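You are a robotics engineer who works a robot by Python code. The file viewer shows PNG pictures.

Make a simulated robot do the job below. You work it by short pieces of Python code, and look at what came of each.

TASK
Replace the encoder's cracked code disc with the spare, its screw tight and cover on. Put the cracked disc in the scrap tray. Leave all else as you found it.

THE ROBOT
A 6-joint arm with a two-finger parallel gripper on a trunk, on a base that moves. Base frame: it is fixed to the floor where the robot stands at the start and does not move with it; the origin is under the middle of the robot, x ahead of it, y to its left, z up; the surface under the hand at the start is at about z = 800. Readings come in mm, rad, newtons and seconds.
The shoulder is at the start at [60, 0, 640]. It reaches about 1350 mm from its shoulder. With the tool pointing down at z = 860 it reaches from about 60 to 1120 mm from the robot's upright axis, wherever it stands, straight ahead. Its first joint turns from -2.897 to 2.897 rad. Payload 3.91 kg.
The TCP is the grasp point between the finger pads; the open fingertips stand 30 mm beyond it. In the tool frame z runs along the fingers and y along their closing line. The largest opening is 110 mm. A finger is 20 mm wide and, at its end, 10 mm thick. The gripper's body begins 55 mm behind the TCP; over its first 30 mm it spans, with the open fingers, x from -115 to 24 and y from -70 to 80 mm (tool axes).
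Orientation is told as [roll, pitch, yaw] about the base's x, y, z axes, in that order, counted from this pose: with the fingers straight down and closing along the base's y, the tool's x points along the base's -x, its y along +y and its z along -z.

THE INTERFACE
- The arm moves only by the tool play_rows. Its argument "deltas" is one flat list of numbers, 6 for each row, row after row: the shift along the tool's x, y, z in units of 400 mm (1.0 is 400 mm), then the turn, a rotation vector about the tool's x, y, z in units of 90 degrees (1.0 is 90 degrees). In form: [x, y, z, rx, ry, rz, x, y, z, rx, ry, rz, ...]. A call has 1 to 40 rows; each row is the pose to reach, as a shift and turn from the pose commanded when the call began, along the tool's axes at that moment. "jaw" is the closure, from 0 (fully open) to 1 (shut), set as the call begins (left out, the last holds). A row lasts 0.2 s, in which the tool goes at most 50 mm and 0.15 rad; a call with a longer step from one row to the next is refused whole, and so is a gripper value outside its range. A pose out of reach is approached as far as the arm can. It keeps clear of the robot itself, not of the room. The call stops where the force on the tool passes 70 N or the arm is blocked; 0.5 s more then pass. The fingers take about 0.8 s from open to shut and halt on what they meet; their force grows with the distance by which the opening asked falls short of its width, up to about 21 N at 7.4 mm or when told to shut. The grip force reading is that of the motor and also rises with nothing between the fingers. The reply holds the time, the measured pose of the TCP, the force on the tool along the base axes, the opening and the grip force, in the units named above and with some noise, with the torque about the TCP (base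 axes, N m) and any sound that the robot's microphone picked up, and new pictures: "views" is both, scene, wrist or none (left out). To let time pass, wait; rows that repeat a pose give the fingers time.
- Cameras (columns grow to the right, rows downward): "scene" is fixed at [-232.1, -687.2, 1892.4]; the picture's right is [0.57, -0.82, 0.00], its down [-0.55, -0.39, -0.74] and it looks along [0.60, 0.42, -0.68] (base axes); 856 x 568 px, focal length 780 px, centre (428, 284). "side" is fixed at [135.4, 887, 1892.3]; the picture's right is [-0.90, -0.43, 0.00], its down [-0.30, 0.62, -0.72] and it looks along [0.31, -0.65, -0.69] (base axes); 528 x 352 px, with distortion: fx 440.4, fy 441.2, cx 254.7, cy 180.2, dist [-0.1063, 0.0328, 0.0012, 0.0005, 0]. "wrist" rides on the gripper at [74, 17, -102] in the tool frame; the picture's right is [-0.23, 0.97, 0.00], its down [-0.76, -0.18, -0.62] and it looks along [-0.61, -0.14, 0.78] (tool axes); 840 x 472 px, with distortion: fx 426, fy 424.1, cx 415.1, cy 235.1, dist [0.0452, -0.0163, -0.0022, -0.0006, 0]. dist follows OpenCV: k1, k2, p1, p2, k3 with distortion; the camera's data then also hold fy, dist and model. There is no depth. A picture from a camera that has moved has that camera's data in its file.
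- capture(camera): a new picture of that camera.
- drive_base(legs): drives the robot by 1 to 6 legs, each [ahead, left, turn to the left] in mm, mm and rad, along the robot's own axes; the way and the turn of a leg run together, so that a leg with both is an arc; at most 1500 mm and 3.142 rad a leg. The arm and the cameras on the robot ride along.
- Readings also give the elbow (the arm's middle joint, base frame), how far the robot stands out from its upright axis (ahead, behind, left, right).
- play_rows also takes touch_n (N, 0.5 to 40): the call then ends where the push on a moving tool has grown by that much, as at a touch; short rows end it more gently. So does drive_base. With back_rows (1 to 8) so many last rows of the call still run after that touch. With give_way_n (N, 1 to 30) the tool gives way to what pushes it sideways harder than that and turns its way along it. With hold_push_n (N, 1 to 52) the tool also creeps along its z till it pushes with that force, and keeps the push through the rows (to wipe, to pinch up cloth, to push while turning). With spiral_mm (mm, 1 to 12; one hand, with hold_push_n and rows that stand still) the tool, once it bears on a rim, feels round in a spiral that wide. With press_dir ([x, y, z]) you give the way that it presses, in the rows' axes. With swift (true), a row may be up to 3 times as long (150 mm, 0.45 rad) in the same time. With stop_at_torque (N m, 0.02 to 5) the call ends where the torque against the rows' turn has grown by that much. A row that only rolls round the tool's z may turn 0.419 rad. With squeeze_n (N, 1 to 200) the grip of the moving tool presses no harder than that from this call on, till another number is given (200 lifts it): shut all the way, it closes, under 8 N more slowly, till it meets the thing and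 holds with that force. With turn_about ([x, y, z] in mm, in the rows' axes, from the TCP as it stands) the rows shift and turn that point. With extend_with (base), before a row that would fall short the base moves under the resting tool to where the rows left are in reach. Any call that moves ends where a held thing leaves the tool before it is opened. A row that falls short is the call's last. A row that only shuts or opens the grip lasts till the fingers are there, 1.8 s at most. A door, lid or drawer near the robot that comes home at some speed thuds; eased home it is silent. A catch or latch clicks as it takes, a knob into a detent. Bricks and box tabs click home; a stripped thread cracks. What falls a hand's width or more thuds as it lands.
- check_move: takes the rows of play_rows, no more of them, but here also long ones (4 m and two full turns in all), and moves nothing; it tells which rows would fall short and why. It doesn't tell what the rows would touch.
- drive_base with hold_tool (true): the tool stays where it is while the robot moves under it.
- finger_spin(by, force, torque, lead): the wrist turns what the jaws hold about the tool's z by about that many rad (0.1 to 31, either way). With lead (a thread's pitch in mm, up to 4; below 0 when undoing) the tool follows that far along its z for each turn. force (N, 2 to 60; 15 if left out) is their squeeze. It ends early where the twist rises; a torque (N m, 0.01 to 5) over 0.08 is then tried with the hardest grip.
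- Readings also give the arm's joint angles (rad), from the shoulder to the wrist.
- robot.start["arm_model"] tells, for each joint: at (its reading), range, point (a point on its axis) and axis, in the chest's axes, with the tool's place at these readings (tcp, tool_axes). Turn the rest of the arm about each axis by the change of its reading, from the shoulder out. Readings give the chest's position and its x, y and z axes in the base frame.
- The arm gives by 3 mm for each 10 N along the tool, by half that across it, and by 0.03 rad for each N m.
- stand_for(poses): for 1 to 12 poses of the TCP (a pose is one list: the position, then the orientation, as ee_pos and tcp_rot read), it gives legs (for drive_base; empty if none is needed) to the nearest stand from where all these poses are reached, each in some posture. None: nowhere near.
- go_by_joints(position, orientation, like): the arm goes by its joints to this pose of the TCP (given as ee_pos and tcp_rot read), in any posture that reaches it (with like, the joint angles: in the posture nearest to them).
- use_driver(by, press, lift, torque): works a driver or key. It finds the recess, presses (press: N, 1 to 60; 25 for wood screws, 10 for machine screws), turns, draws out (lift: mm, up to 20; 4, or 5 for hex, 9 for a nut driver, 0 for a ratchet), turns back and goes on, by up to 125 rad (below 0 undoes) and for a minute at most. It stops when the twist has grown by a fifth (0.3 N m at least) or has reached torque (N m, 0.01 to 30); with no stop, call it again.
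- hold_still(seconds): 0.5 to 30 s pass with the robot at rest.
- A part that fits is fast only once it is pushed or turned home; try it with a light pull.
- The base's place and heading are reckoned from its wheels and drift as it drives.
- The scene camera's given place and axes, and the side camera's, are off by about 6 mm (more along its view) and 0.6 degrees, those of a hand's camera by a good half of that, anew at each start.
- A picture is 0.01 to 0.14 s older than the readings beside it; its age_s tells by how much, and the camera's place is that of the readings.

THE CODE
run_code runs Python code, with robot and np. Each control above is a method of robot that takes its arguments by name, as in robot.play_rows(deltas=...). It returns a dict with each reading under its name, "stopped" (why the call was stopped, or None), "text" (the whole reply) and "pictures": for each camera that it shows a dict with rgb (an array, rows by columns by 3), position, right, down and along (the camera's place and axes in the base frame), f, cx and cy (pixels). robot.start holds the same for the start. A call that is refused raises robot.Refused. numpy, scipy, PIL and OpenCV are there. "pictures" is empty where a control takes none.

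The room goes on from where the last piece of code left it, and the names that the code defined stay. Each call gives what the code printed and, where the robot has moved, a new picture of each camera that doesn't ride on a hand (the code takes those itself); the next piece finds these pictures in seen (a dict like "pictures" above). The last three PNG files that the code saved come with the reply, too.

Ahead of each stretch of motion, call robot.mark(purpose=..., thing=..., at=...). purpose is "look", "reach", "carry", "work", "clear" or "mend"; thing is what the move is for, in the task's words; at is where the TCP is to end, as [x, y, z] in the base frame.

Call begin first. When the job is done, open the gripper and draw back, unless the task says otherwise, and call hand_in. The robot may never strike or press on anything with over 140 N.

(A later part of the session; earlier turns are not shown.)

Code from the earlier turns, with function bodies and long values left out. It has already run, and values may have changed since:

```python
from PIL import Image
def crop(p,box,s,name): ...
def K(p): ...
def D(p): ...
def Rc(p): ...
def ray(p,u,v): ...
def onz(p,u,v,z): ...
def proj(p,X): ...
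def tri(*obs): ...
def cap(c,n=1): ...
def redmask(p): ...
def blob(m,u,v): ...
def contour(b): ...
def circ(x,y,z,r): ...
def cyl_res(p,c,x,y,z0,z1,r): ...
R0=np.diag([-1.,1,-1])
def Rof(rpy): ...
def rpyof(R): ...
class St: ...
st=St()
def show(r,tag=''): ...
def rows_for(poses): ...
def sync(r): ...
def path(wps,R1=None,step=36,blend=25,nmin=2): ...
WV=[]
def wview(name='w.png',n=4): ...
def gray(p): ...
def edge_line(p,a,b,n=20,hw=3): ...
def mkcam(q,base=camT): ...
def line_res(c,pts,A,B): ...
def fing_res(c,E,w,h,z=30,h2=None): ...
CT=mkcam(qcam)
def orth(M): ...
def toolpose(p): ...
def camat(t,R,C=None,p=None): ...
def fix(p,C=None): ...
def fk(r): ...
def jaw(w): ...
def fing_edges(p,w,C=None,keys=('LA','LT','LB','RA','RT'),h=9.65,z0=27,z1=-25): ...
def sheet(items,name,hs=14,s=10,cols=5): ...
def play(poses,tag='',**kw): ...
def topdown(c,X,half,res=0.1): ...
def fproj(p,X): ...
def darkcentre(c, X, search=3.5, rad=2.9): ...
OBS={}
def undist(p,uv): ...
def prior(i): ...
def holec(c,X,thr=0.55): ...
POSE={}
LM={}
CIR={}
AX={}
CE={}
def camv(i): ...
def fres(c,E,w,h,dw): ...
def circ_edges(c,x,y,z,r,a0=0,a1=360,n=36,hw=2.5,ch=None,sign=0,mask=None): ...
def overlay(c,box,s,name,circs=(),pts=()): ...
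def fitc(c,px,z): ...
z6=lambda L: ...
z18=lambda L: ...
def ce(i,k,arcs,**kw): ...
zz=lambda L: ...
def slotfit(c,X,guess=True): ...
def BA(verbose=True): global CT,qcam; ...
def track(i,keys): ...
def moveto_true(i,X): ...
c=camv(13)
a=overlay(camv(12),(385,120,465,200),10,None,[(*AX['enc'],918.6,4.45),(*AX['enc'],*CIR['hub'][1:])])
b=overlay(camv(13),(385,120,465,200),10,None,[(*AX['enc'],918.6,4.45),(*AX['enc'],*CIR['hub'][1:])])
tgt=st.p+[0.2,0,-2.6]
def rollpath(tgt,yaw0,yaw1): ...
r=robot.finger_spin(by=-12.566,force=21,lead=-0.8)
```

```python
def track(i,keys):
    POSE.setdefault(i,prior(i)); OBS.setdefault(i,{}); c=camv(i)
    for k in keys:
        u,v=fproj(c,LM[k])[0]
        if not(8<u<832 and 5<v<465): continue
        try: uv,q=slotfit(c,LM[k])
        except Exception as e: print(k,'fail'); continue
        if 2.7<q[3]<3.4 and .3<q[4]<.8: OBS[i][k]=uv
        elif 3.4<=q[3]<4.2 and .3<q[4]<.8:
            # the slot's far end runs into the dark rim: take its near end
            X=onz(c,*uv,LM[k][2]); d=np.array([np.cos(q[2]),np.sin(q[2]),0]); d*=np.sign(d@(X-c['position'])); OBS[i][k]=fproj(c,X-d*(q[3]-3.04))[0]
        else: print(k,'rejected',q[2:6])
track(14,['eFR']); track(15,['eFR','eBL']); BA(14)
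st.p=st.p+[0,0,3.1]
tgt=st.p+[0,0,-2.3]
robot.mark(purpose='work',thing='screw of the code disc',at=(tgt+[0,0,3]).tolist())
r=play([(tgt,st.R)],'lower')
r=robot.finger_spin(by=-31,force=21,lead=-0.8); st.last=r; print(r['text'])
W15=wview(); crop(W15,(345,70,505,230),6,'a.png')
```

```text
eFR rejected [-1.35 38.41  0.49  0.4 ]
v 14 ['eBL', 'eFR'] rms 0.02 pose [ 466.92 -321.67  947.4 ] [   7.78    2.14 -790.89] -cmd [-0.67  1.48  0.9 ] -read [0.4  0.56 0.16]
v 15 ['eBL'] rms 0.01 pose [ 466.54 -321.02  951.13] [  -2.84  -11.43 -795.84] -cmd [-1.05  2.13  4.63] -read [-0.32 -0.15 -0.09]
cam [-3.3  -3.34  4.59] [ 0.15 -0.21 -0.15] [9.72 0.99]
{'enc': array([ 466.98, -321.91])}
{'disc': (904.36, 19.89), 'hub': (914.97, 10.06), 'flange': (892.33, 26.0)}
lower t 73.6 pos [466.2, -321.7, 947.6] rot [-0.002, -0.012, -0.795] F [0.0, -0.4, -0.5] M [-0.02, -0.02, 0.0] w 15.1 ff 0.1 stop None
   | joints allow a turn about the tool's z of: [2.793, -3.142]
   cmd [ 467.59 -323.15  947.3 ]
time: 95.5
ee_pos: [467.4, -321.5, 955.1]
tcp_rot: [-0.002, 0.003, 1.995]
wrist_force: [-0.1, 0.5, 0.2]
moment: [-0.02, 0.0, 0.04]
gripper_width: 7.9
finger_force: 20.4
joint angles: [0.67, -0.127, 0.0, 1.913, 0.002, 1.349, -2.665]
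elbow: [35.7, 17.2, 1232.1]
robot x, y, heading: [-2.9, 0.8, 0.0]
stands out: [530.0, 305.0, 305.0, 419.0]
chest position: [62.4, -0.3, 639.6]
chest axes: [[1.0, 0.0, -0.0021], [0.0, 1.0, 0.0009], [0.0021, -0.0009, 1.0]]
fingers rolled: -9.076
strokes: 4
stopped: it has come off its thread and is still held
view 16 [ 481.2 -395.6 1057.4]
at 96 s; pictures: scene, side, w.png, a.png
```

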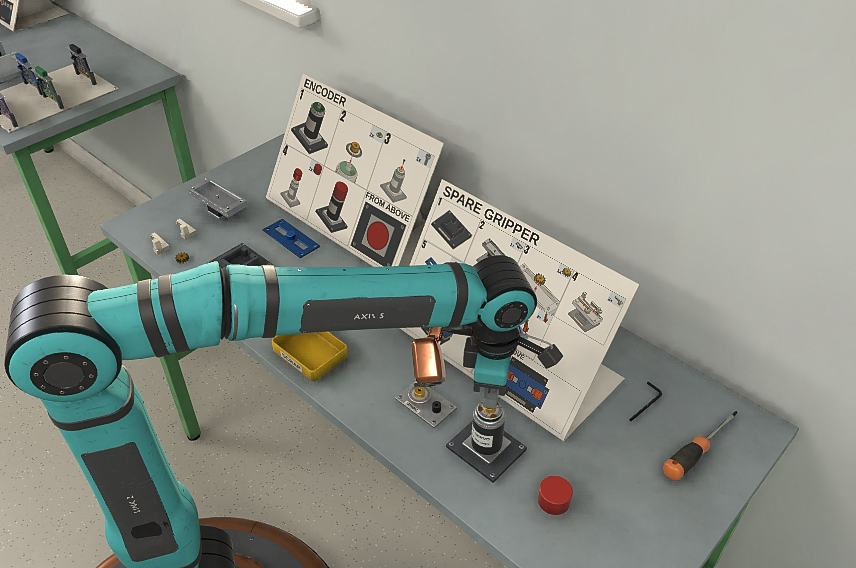

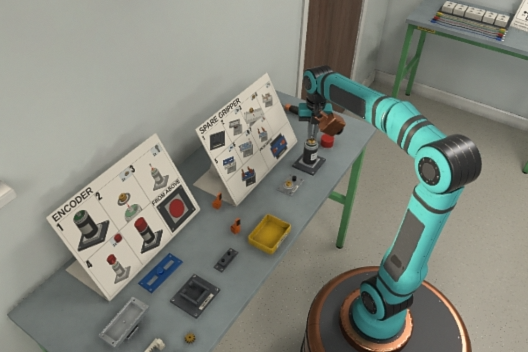

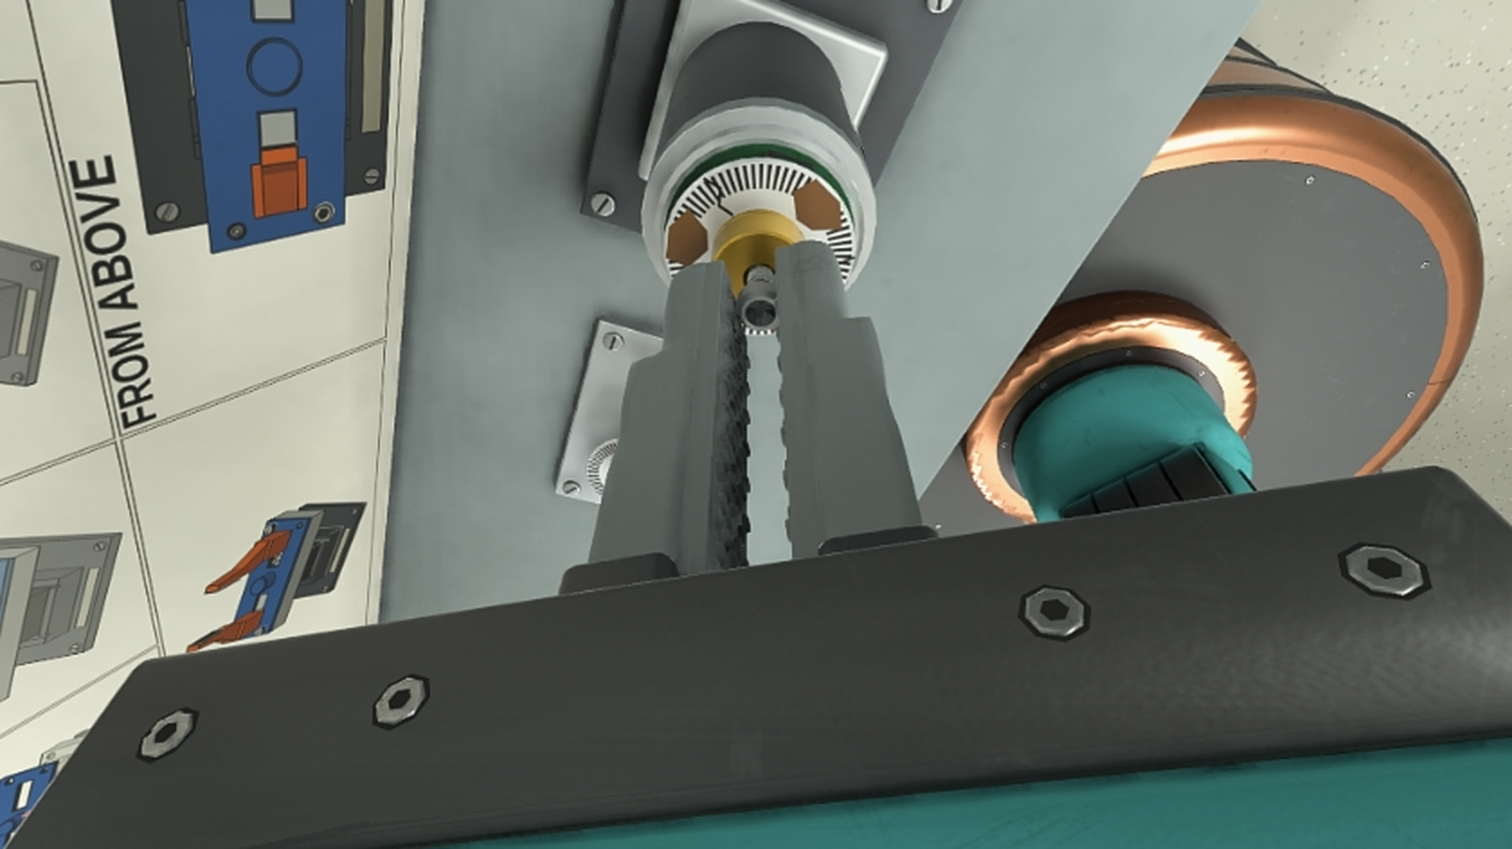

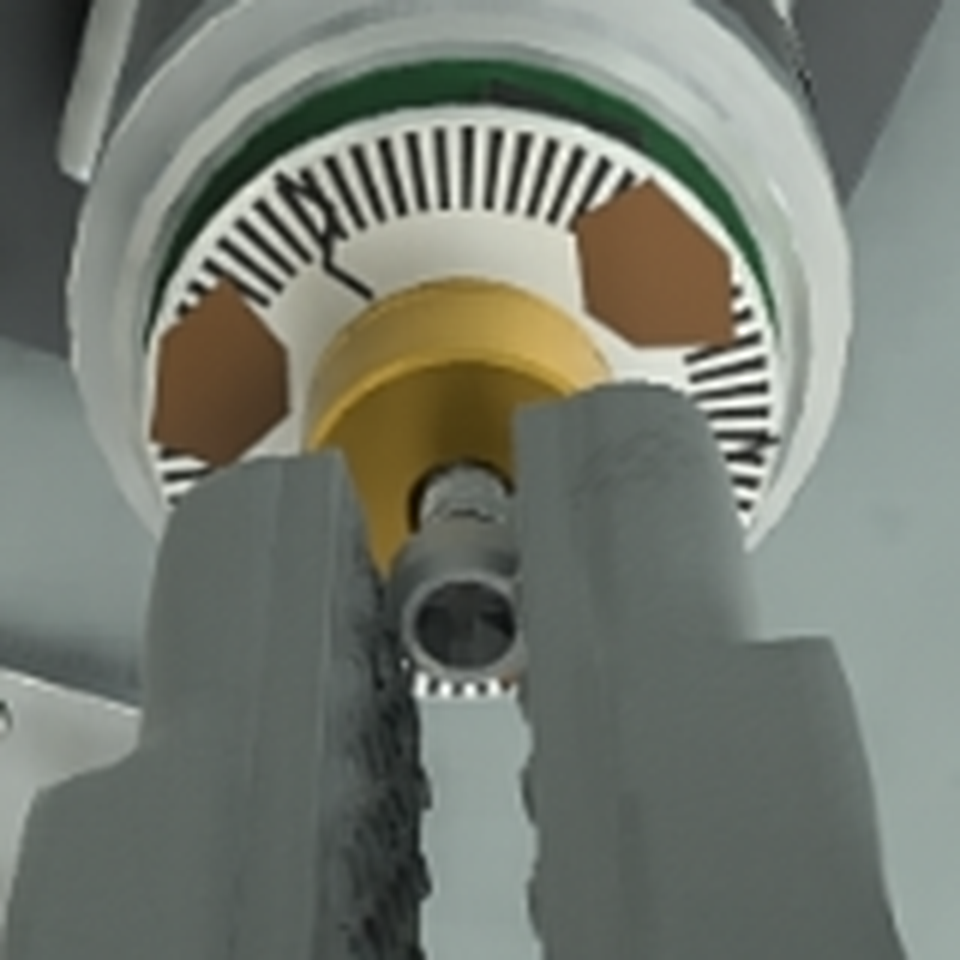

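```python
st.p=st.p+[0,0,7.0]; st.R=Rof([0,0,-np.pi/4+2.793]); WV[16]['cmd']=st.p.copy()
track(16,['eBL','pBR','pBL'])
AX['sp']=np.array([488.6,-169.3]); AX['post']=np.array([482.5,-209.4])
CIR.update({'sdisc':['sp',815.5,19.9],'shub':['sp',825.5,10.05],'post':['post',820,8.]})
for i in (3,9,11,13):
    POSE[i]; ce(i,'sdisc',[(-30,130)],hw=2.5,ch=[-1,-1,-1]); ce(i,'post',[(-20,130)],hw=2.5,ch=[1,1,1])
ce(16,'disc',[(235,355)],hw=2,ch=[-1,-1,-1]); ce(14,'disc',[(80,195)],hw=2,ch=[-1,-1,-1]); ce(15,'disc',[(80,195)],hw=2.5,ch=[-1,-1,-1])
BA(13)
a=overlay(camv(13),(520,140,660,260),6,None,[(*AX[CIR[k][0]],*CIR[k][1:]) for k in('sdisc','shub','post')],[e for (i,k),e in CE.items() if i==13])
b=overlay(camv(11),(610,0,790,120),6,None,[(*AX[CIR[k][0]],*CIR[k][1:]) for k in('sdisc','shub','post')],[e for (i,k),e in CE.items() if i==11])
Image.fromarray(np.hstack([a,b])).save('b.png')
tgt=st.p+[0,0,24]
robot.mark(purpose='carry',thing='screw of the code disc',at=tgt.tolist())
r=play(path([tgt],step=8),'draw screw',touch_n=8)
W16=wview(None); crop(W16,(345,50,505,210),6,'a.png')
```

```text
v 13 ['eBR', 'eFL', 'pBR', 'pBL', 'pFR', 'pFL'] rms 0.04 pose [ 466.42 -322.68  950.52] [  0.19  -4.43 778.4 ] -cmd [-0.97  0.46  4.62] -read [-0.06  0.31 -0.1 ]
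v 14 ['eBL', 'eFR'] rms 0.03 pose [ 466.9  -321.47  947.5 ] [   7.1     1.39 -790.86] -cmd [-0.7   1.68  1.  ] -read [0.38 0.75 0.25]
v 15 ['eBL'] rms 0.03 pose [ 466.59 -320.87  950.9 ] [  -3.12  -12.01 -796.18] -cmd [-1.    2.27  4.4 ] -read [-0.27 -0.01 -0.32]
v 16 ['eBL', 'pBR', 'pBL'] rms 0.13 pose [ 467.04 -321.99  955.12] [  -2.31    4.06 1992.87] -cmd [-0.55  1.16  0.82] -read [-0.18 -0.78  0.14]
  circ 13 sdisc 0.64
  circ 16 disc 1.79
cam [-3.18 -3.29  4.52] [ 0.15 -0.25 -0.14] [9.73 1.08]
{'enc': array([ 466.96, -321.9 ]), 'sp': array([ 488.55, -168.59]), 'post': array([ 482.81, -209.22])}
{'disc': (904.51, 19.9), 'hub': (915.08, 10.06), 'flange': (892.42, 26.0), 'sdisc': (815.47, 19.67), 'shub': (825.5, 10.05), 'post': (819.85, 7.98)}
draw screw t 97.1 pos [467.4, -322.9, 978.1] rot [0.0, 0.002, 1.995] F [-0.5, -0.2, -0.2] M [0.0, -0.01, -0.02] w 7.9 ff 20.7 stop None
   | joints allow a turn about the tool's z of: [5.585, -0.349]
   cmd [ 467.59 -323.15  978.3 ]
view 17 [ 480.6 -396.8 1079.8]
at 97 s; pictures: scene, side, b.png, a.png
```

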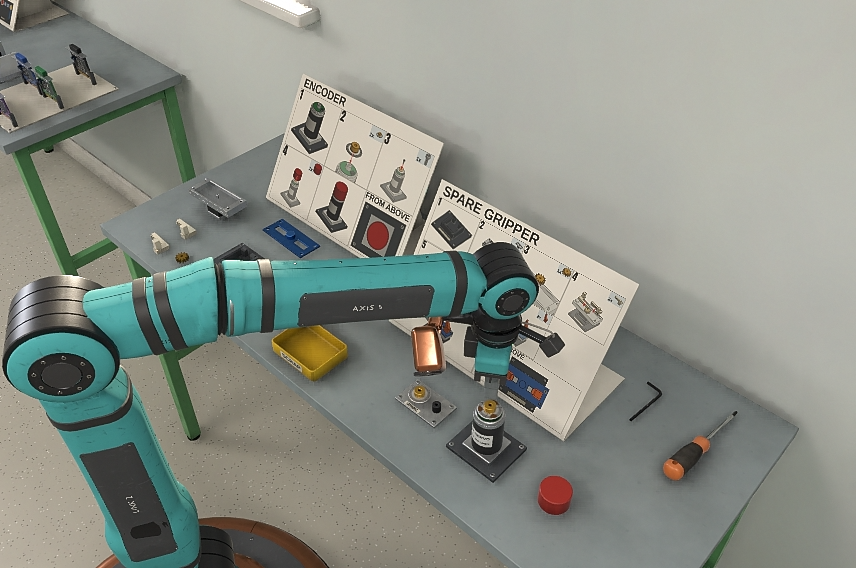

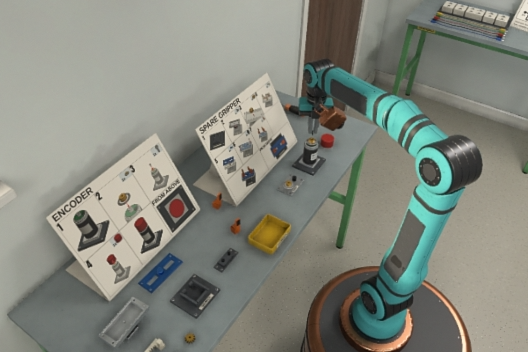

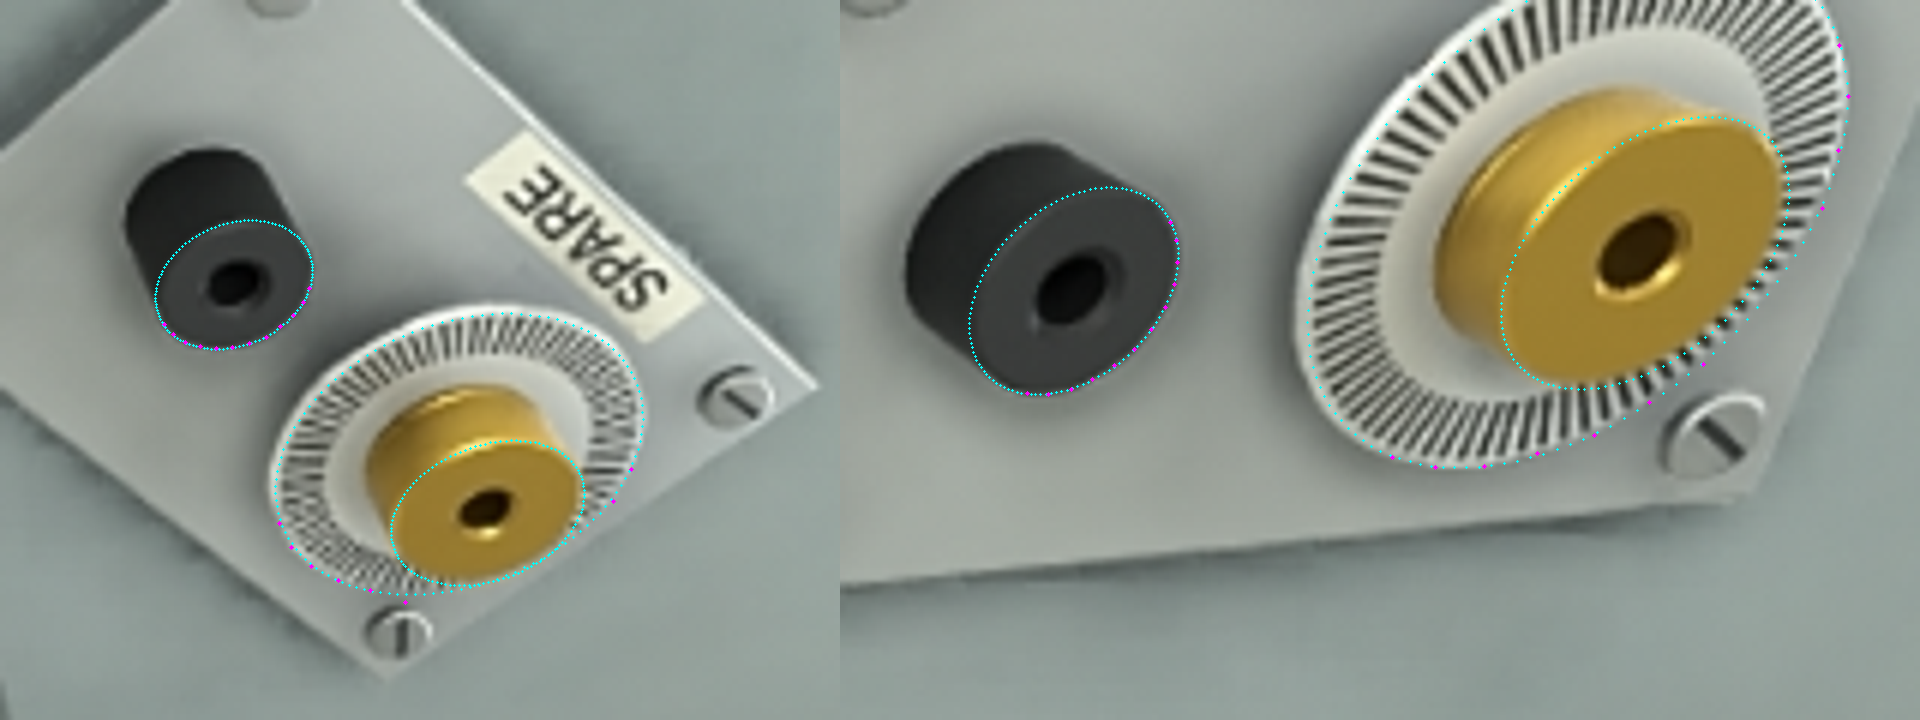

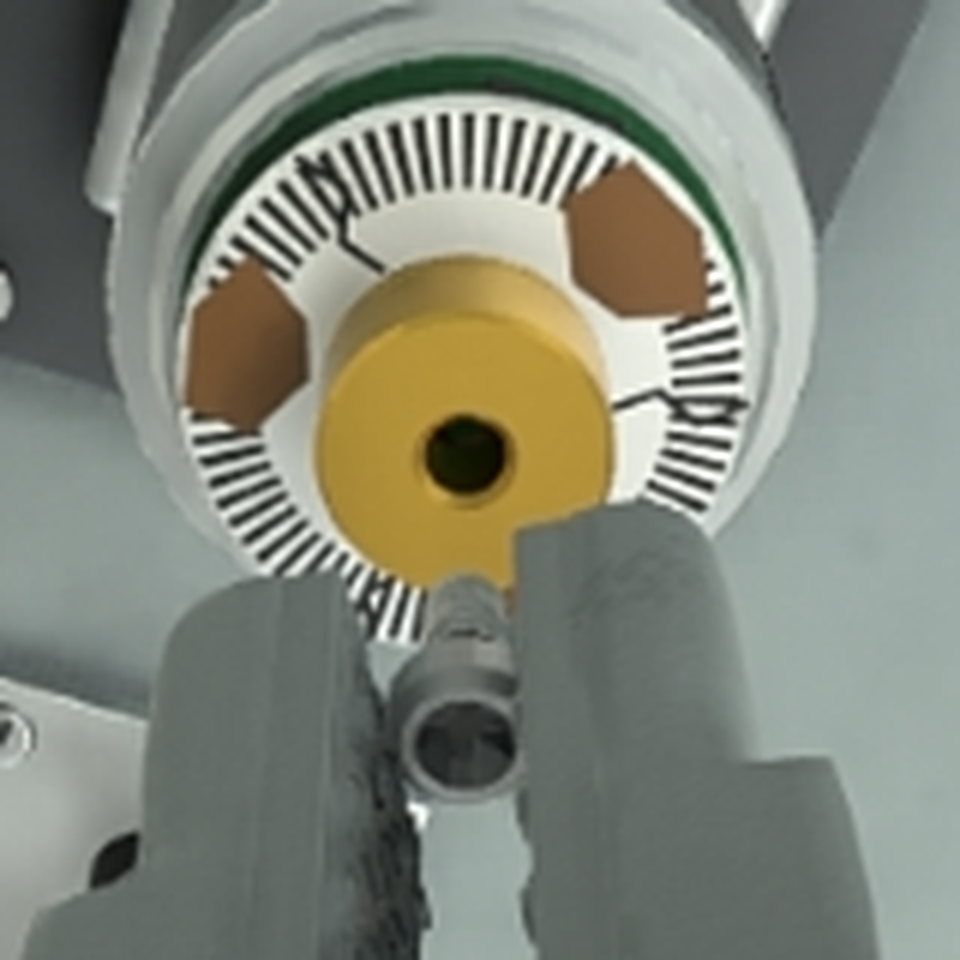

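```python
track(17,['eBL','pBR','pBL'])
for i in(16,17): 
    ce(i,'flange',[(200,235),(-5,35)],hw=3); ce(i,'disc',[(235,355)],hw=3.5,ch=[-1,-1,-1])
for i in(14,15): ce(i,'flange',[(40,75),(195,235)],hw=3)
for i in(16,17):
    c=camv(i); print(i,[round(float(np.hypot(*(onz(c,*q,CIR['disc'][1])[:2]-AX['enc']))),2) for q in CE[(i,'disc')]])
a=overlay(camv(16),(345,50,505,210),6,None,[(*AX['enc'],*CIR[k][1:]) for k in('disc','hub','flange')],[e for (i,k),e in CE.items() if i==16])
b=overlay(camv(17),(345,50,505,210),6,None,[(*AX['enc'],*CIR[k][1:]) for k in('disc','hub','flange')],[e for (i,k),e in CE.items() if i==17])
Image.fromarray(np.hstack([a,b])).save('b.png')
ct=dict(CT); ct['rgb']=W16['rgb']
overlay(ct,(395,130,455,190),14,'a.png',[(0,0,z,rr_) for z,rr_ in[(40,2.4),(45,2.4),(29,4.5),(25,2.9)]]);
```

```text
pBL rejected [0.75 2.9  0.82 0.57]
16 [19.64, 19.68, 19.55, 19.55, 19.6, 19.68, 19.68, 19.77, 19.85, 19.99]
17 [20.52, 20.51, 20.46, 20.46, 20.41, 20.37, 20.32, 20.23, 20.09, 20.0]
at 97 s; pictures: b.png, a.png
```

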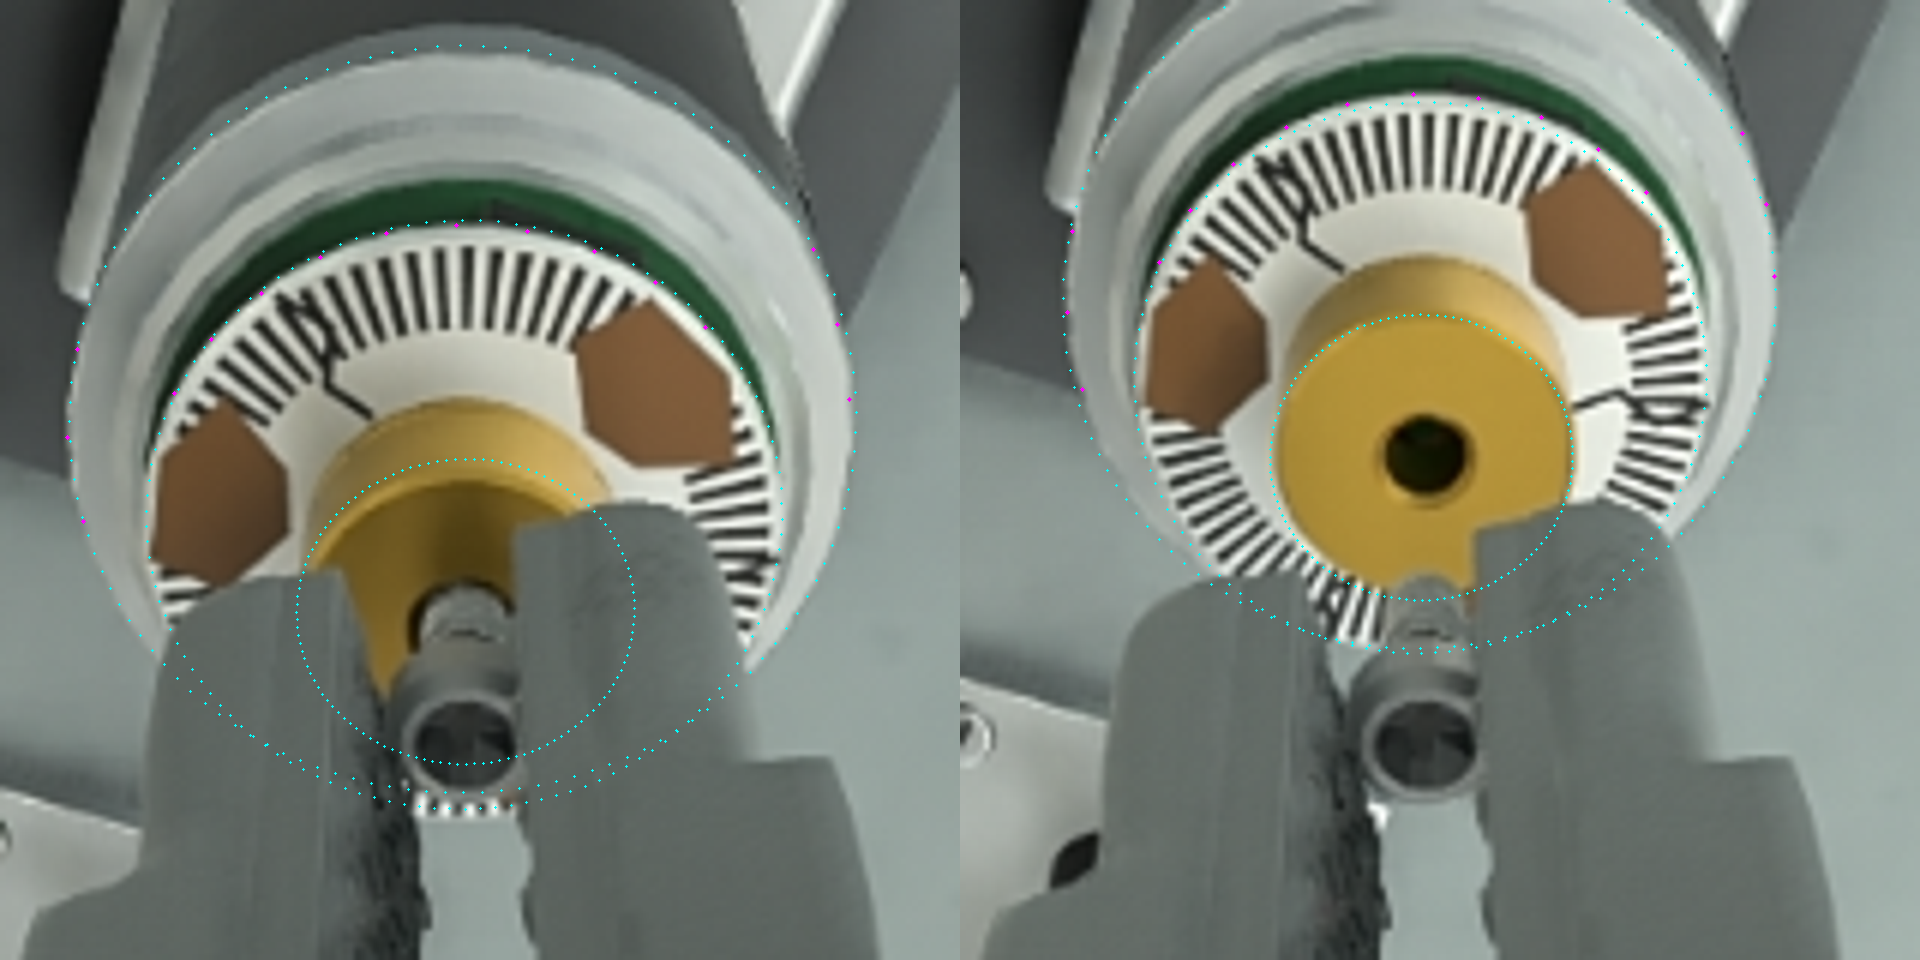

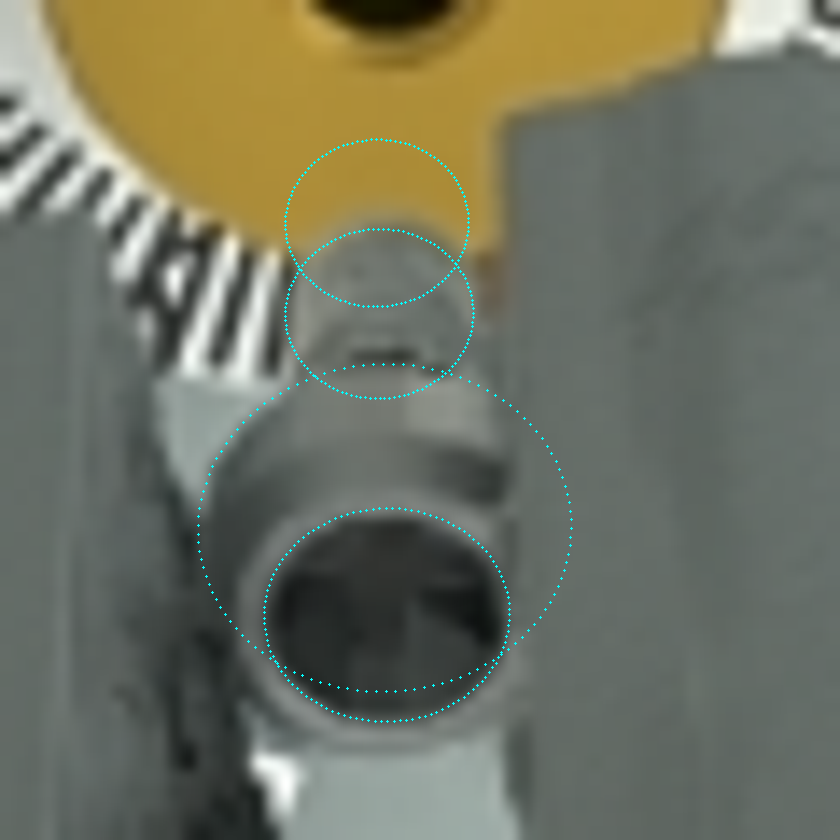

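```python
BA(16)
tgt=np.array([*AX['post'],868])+[0.7,-1.5,-1.5]
robot.mark(purpose='carry',thing='screw of the code disc',at=(tgt-[0,0,16]).tolist())
r=play(path([[tgt[0],tgt[1],978],tgt],R0,blend=50),'to post')
W17=wview(); track(18,['pBR','pBL','pFR','pFL','eBL','eFL']); BA(18)
overlay(camv(18),(345,50,505,210),6,'a.png',[(*AX['post'],*CIR['post'][1:]),(*AX['post'],CIR['post'][1],2.75)]);
```

```text
v 16 ['eBL', 'pBR', 'pBL'] rms 0.07 pose [ 466.92 -322.38  955.22] [  -3.03    3.59 1993.13] -cmd [-0.67  0.77  0.92] -read [-0.29 -1.17  0.24]
v 17 ['eBL', 'pBR'] rms 0.02 pose [ 467.17 -322.02  978.01] [  -2.76    3.08 1992.81] -cmd [-0.43  1.13 -0.29] -read [0.09 0.43 0.31]
cam [-3.25 -3.27  4.59] [ 0.17 -0.23 -0.14] [9.72 1.02]
{'enc': array([ 466.97, -321.93]), 'sp': array([ 488.54, -168.68]), 'post': array([ 482.8, -209.3])}
{'disc': (904.48, 19.89), 'hub': (915.03, 10.06), 'flange': (892.22, 25.99), 'sdisc': (815.39, 19.66), 'shub': (825.5, 10.05), 'post': (819.77, 7.98)}
to post t 101.8 pos [484.2, -208.8, 867.9] rot [-0.003, 0.0, -0.007] F [-0.8, -0.4, 0.5] M [0.03, 0.02, 0.0] w 7.9 ff 21.3 stop None
   | joints allow a turn about the tool's z of: [3.316, -2.443]
   cmd [ 483.5 -210.8  866.5]
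view 18 [ 410.3 -191.5  969.1]
pBR rejected [  1.42  -0.02 -45.88   1.01]
v 18 ['pBL', 'pFR', 'pFL', 'eBL', 'eFL'] rms 0.02 pose [ 484.23 -209.67  867.09] [-4.52  0.63 -6.51] -cmd [0.73 1.13 0.59] -read [-0.13 -0.3  -0.31]
cam [-3.26 -3.27  4.57] [ 0.17 -0.23 -0.14] [9.72 1.03]
{'enc': array([ 466.99, -321.89]), 'sp': array([ 488.58, -168.57]), 'post': array([ 482.84, -209.22])}
{'disc': (904.49, 19.89), 'hub': (915.04, 10.06), 'flange': (892.22, 25.99), 'sdisc': (815.32, 19.67), 'shub': (825.5, 10.05), 'post': (819.72, 7.98)}
at 102 s; pictures: scene, side, w.png, a.png
```

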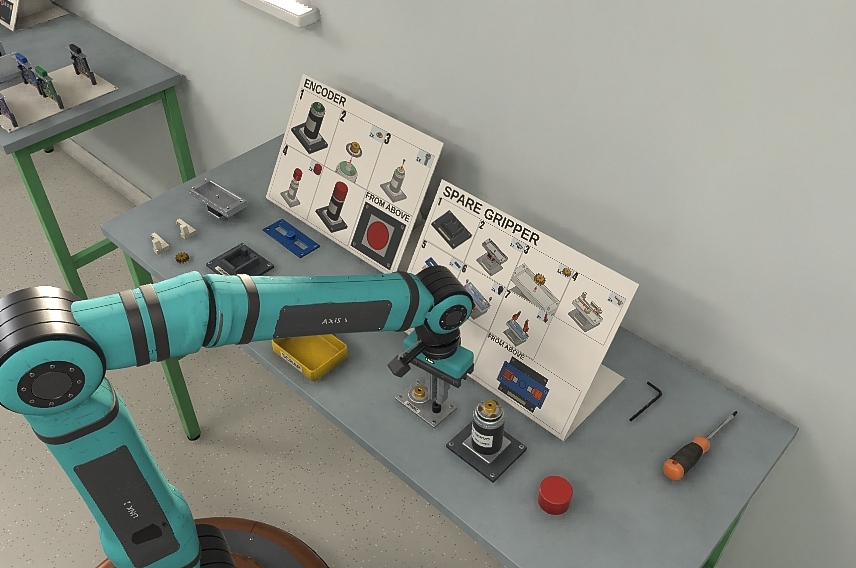

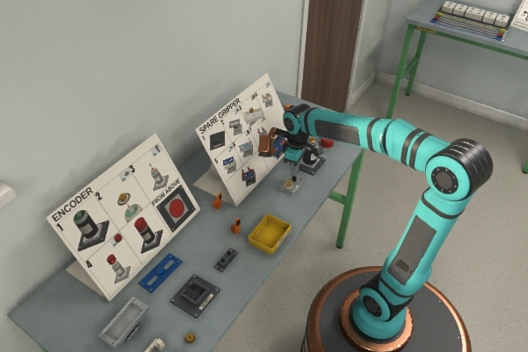

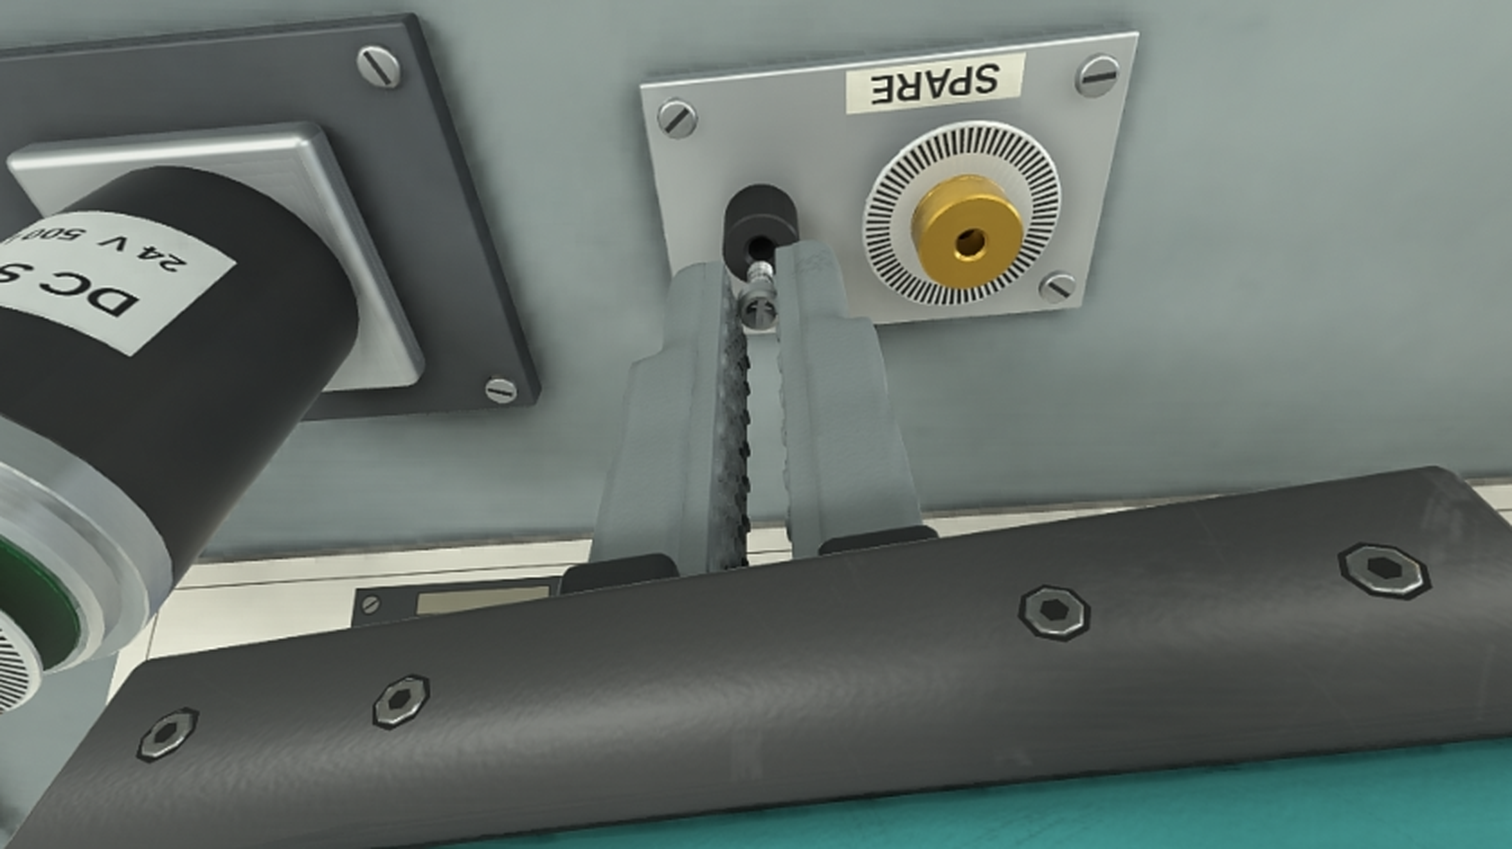

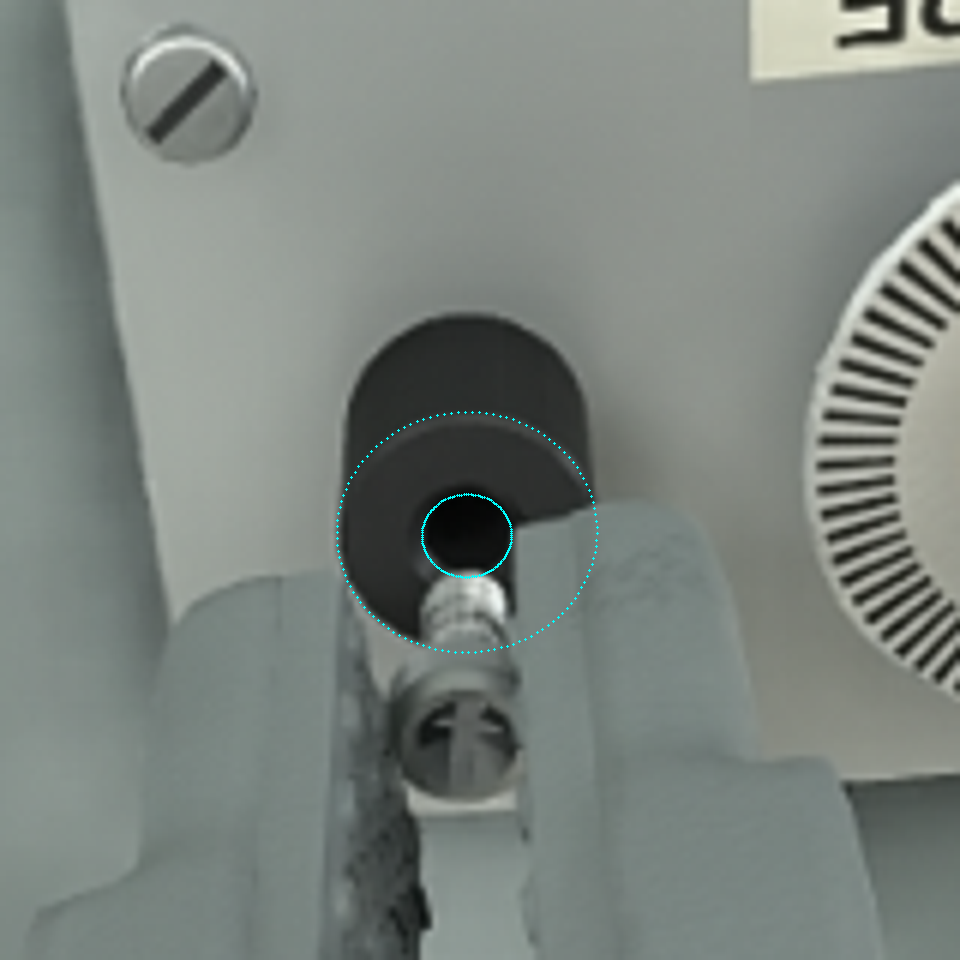

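```python
def tip(i,v): return POSE[i][:3]+Rof(POSE[i][3:])@np.array(v,float)
robot.mark(purpose='carry',thing='screw of the code disc',at=[482,-210.2,851])
r=play(path([st.p+[-1.55,0.63,-3.5]],step=3),'align')
W18=wview(None); track(19,['pBL','pFR','pFL','eBL','eFL']); BA(19); e=AX['post']-tip(19,[-.2,0,41])[:2]; print('err',e)
overlay(camv(19),(345,50,505,210),6,'a.png',[(*AX['post'],*CIR['post'][1:]),(*AX['post'],CIR['post'][1],2.75)])
if np.linalg.norm(e)<0.7:
    p0=st.p+[e[0]*.8,e[1]*.8,0]; dz=POSE[19][2]-852.3
    r=play([(p0-[0,0,d],st.R) for d in np.linspace(.5,dz,9)],'into post',touch_n=3); st.p[:2]=p0[:2]
    W19=wview(None); track(20,['pBL','pFR','pFL','eBL','eFL']); BA(20)
    overlay(camv(20),(345,50,505,210),6,'b.png',[(*AX['post'],*CIR['post'][1:])])
```

```text
align t 102.8 pos [482.5, -209.5, 864.1] rot [-0.003, 0.0, -0.007] F [-0.4, -0.2, 0.3] M [-0.02, 0.01, 0.02] w 7.9 ff 20.4 stop None
   | joints allow a turn about the tool's z of: [3.316, -2.443]
   cmd [ 481.95 -210.17  863.  ]
view 19 [ 408.1 -191.8  965.1]
v 19 ['pBL', 'pFR', 'pFL', 'eBL', 'eFL'] rms 0.02 pose [ 482.68 -209.3   863.52] [-3.62  0.03 -7.  ] -cmd [0.73 0.86 0.52] -read [ 0.24  0.52 -0.  ]
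cam [-3.28 -3.28  4.61] [ 0.16 -0.23 -0.14] [9.72 1.  ]
{'enc': array([ 466.95, -321.94]), 'sp': array([ 488.51, -168.71]), 'post': array([ 482.77, -209.33])}
{'disc': (904.54, 19.88), 'hub': (915.09, 10.06), 'flange': (892.28, 25.97), 'sdisc': (815.42, 19.66), 'shub': (825.5, 10.05), 'post': (819.82, 7.98)}
err [-0.1   0.12]
into post t 105.0 pos [482.7, -209.3, 852.8] rot [-0.003, -0.002, -0.007] F [0.2, -0.5, 0.3] M [-0.01, 0.01, 0.0] w 7.9 ff 21.1 stop None
   | joints allow a turn about the tool's z of: [3.316, -2.443]
   cmd [ 481.86 -210.07  851.78]
view 20 [ 408.3 -191.7  954.5]
v 20 ['pBL', 'pFR', 'pFL', 'eBL', 'eFL'] rms 0.03 pose [ 482.65 -209.34  852.93] [-4.13 -1.03 -7.32] -cmd [0.79 0.73 1.15] -read [-0.04  0.39  0.32]
cam [-3.29 -3.27  4.61] [ 0.17 -0.22 -0.14] [9.72 0.99]
{'enc': array([ 466.94, -321.96]), 'sp': array([ 488.51, -168.8 ]), 'post': array([ 482.76, -209.41])}
{'disc': (904.55, 19.87), 'hub': (915.09, 10.05), 'flange': (892.28, 25.97), 'sdisc': (815.46, 19.65), 'shub': (825.5, 10.05), 'post': (819.86, 7.97)}
at 105 s; pictures: scene, side, a.png, b.png
```

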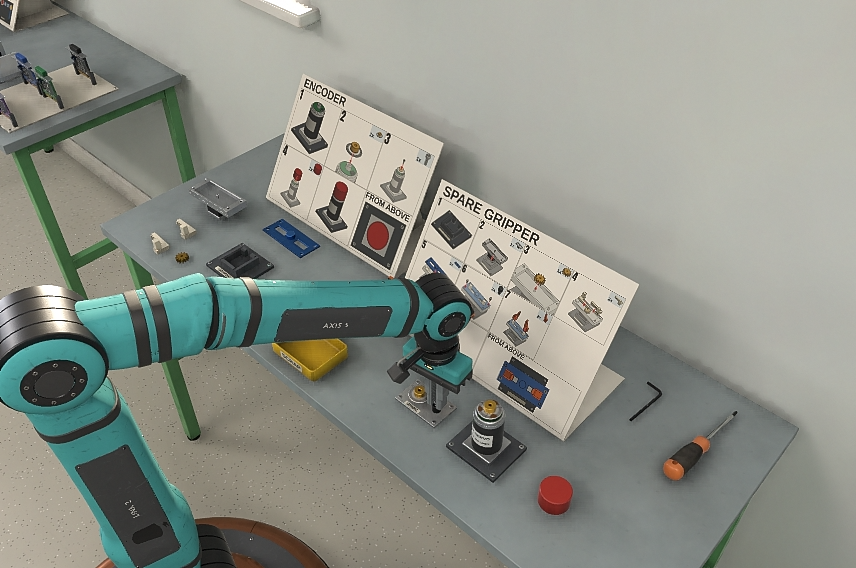

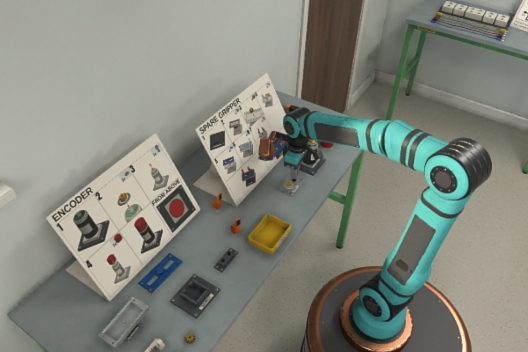

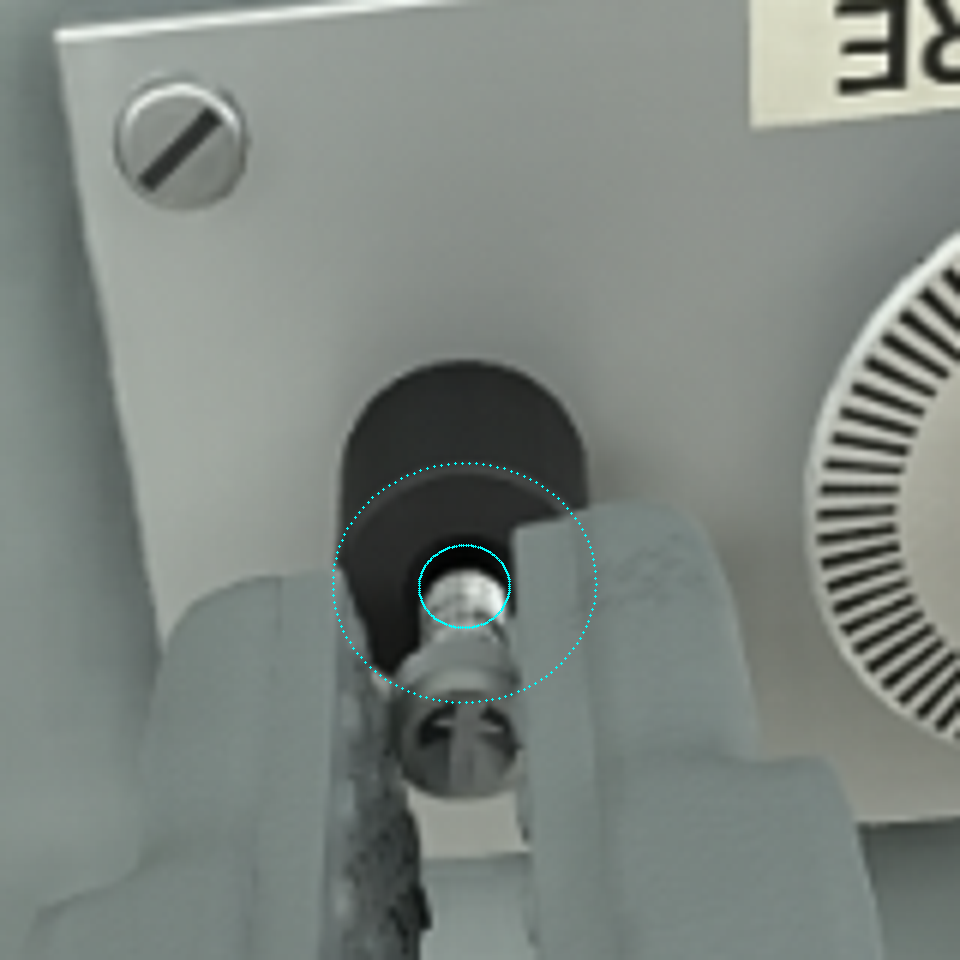

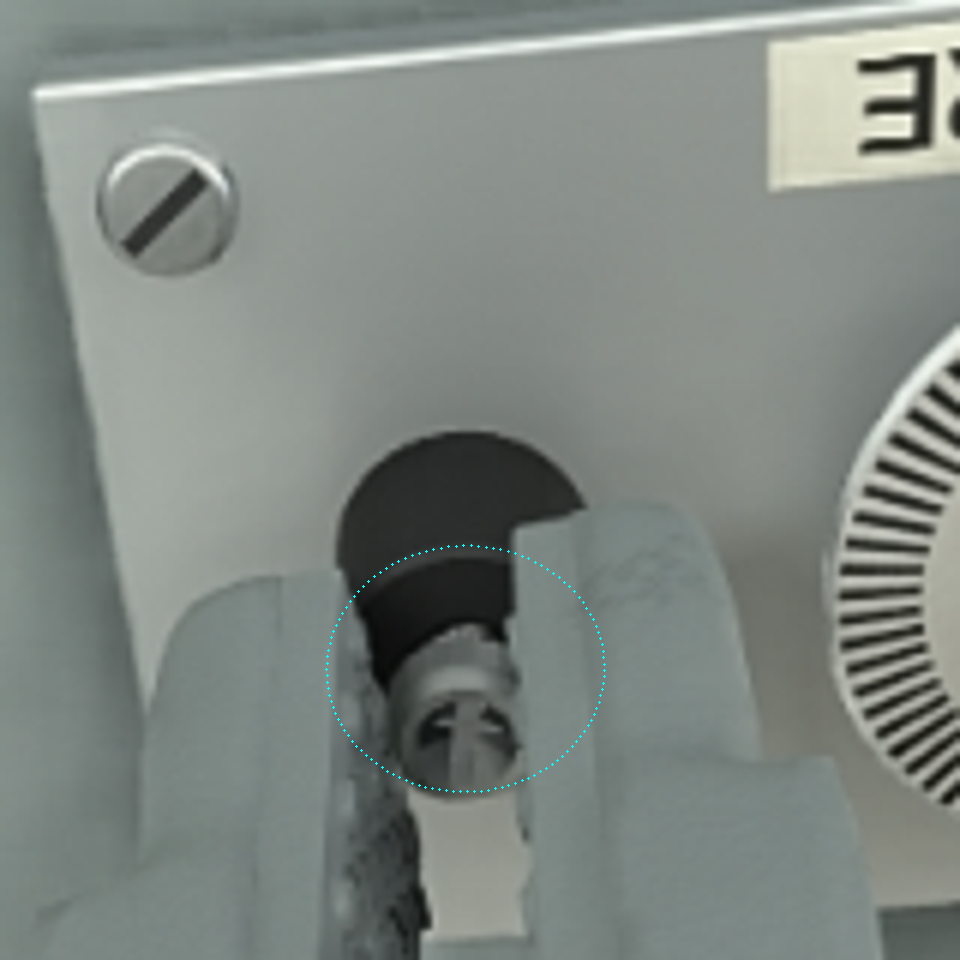

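```python
r=play([(st.p-[0,0,.9],st.R)],'seat')
P_POST=st.p.copy()
robot.mark(purpose='clear',thing='screw of the code disc',at=st.p.tolist())
r=play([(st.p,st.R)],'open',jaw=jaw(32))
W20=wview(None); crop(W20,(345,70,505,230),6,'b.png')
tgt=np.array([467.5,-323.1,953.])
robot.mark(purpose='reach',thing='cracked code disc',at=[467.5,-323.1,938])
r=play(path([[st.p[0],st.p[1],975],[tgt[0],tgt[1],975],tgt],blend=35),'to old disc')
W21=wview(); track(22,['eBR','eBL','pBR','pBL']); BA(22)
```

```text
seat t 105.4 pos [483.3, -209.3, 851.1] rot [-0.003, 0.0, -0.007] F [0.2, 0.7, 0.8] M [0.02, 0.02, -0.03] w 7.9 ff 21.0 stop None
   | joints allow a turn about the tool's z of: [3.316, -2.443]
   cmd [ 481.86 -210.07  850.88]
open t 106.0 pos [483.2, -209.4, 852.2] rot [-0.004, 0.002, -0.015] F [0.0, 0.9, -0.9] M [0.03, 0.0, -0.03] w 31.7 ff 0.0 stop None
   | mean force: [-0.18, -0.21, -0.33]
   | joints allow a turn about the tool's z of: [3.316, -2.443]
   cmd [ 481.86 -210.07  850.88]
view 21 [ 409.5 -190.1  954. ]
to old disc t 108.6 pos [467.3, -322.1, 953.5] rot [-0.002, 0.002, -0.015] F [0.9, 0.2, -0.1] M [-0.01, -0.04, 0.01] w 31.7 ff 0.1 stop None
   | joints allow a turn about the tool's z of: [3.665, -2.269]
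   cmd [ 467.5 -323.1  953. ]
view 22 [ 393.8 -304.2 1054.7]
v 22 ['eBR', 'eBL', 'pBR', 'pBL'] rms 0.05 pose [ 467.44 -322.12  953.61] [ -2.55   1.62 -16.28] -cmd [-0.06  0.98  0.61] -read [-0.11  0.56  0.64]
cam [-3.29 -3.28  4.61] [ 0.16 -0.23 -0.14] [9.72 0.99]
{'enc': array([ 466.94, -321.99]), 'sp': array([ 488.48, -168.88]), 'post': array([ 482.74, -209.47])}
{'disc': (904.54, 19.87), 'hub': (915.07, 10.05), 'flange': (892.27, 25.96), 'sdisc': (815.5, 19.65), 'shub': (825.5, 10.05), 'post': (819.88, 7.97)}
at 109 s; pictures: scene, side, b.png, w.png
```

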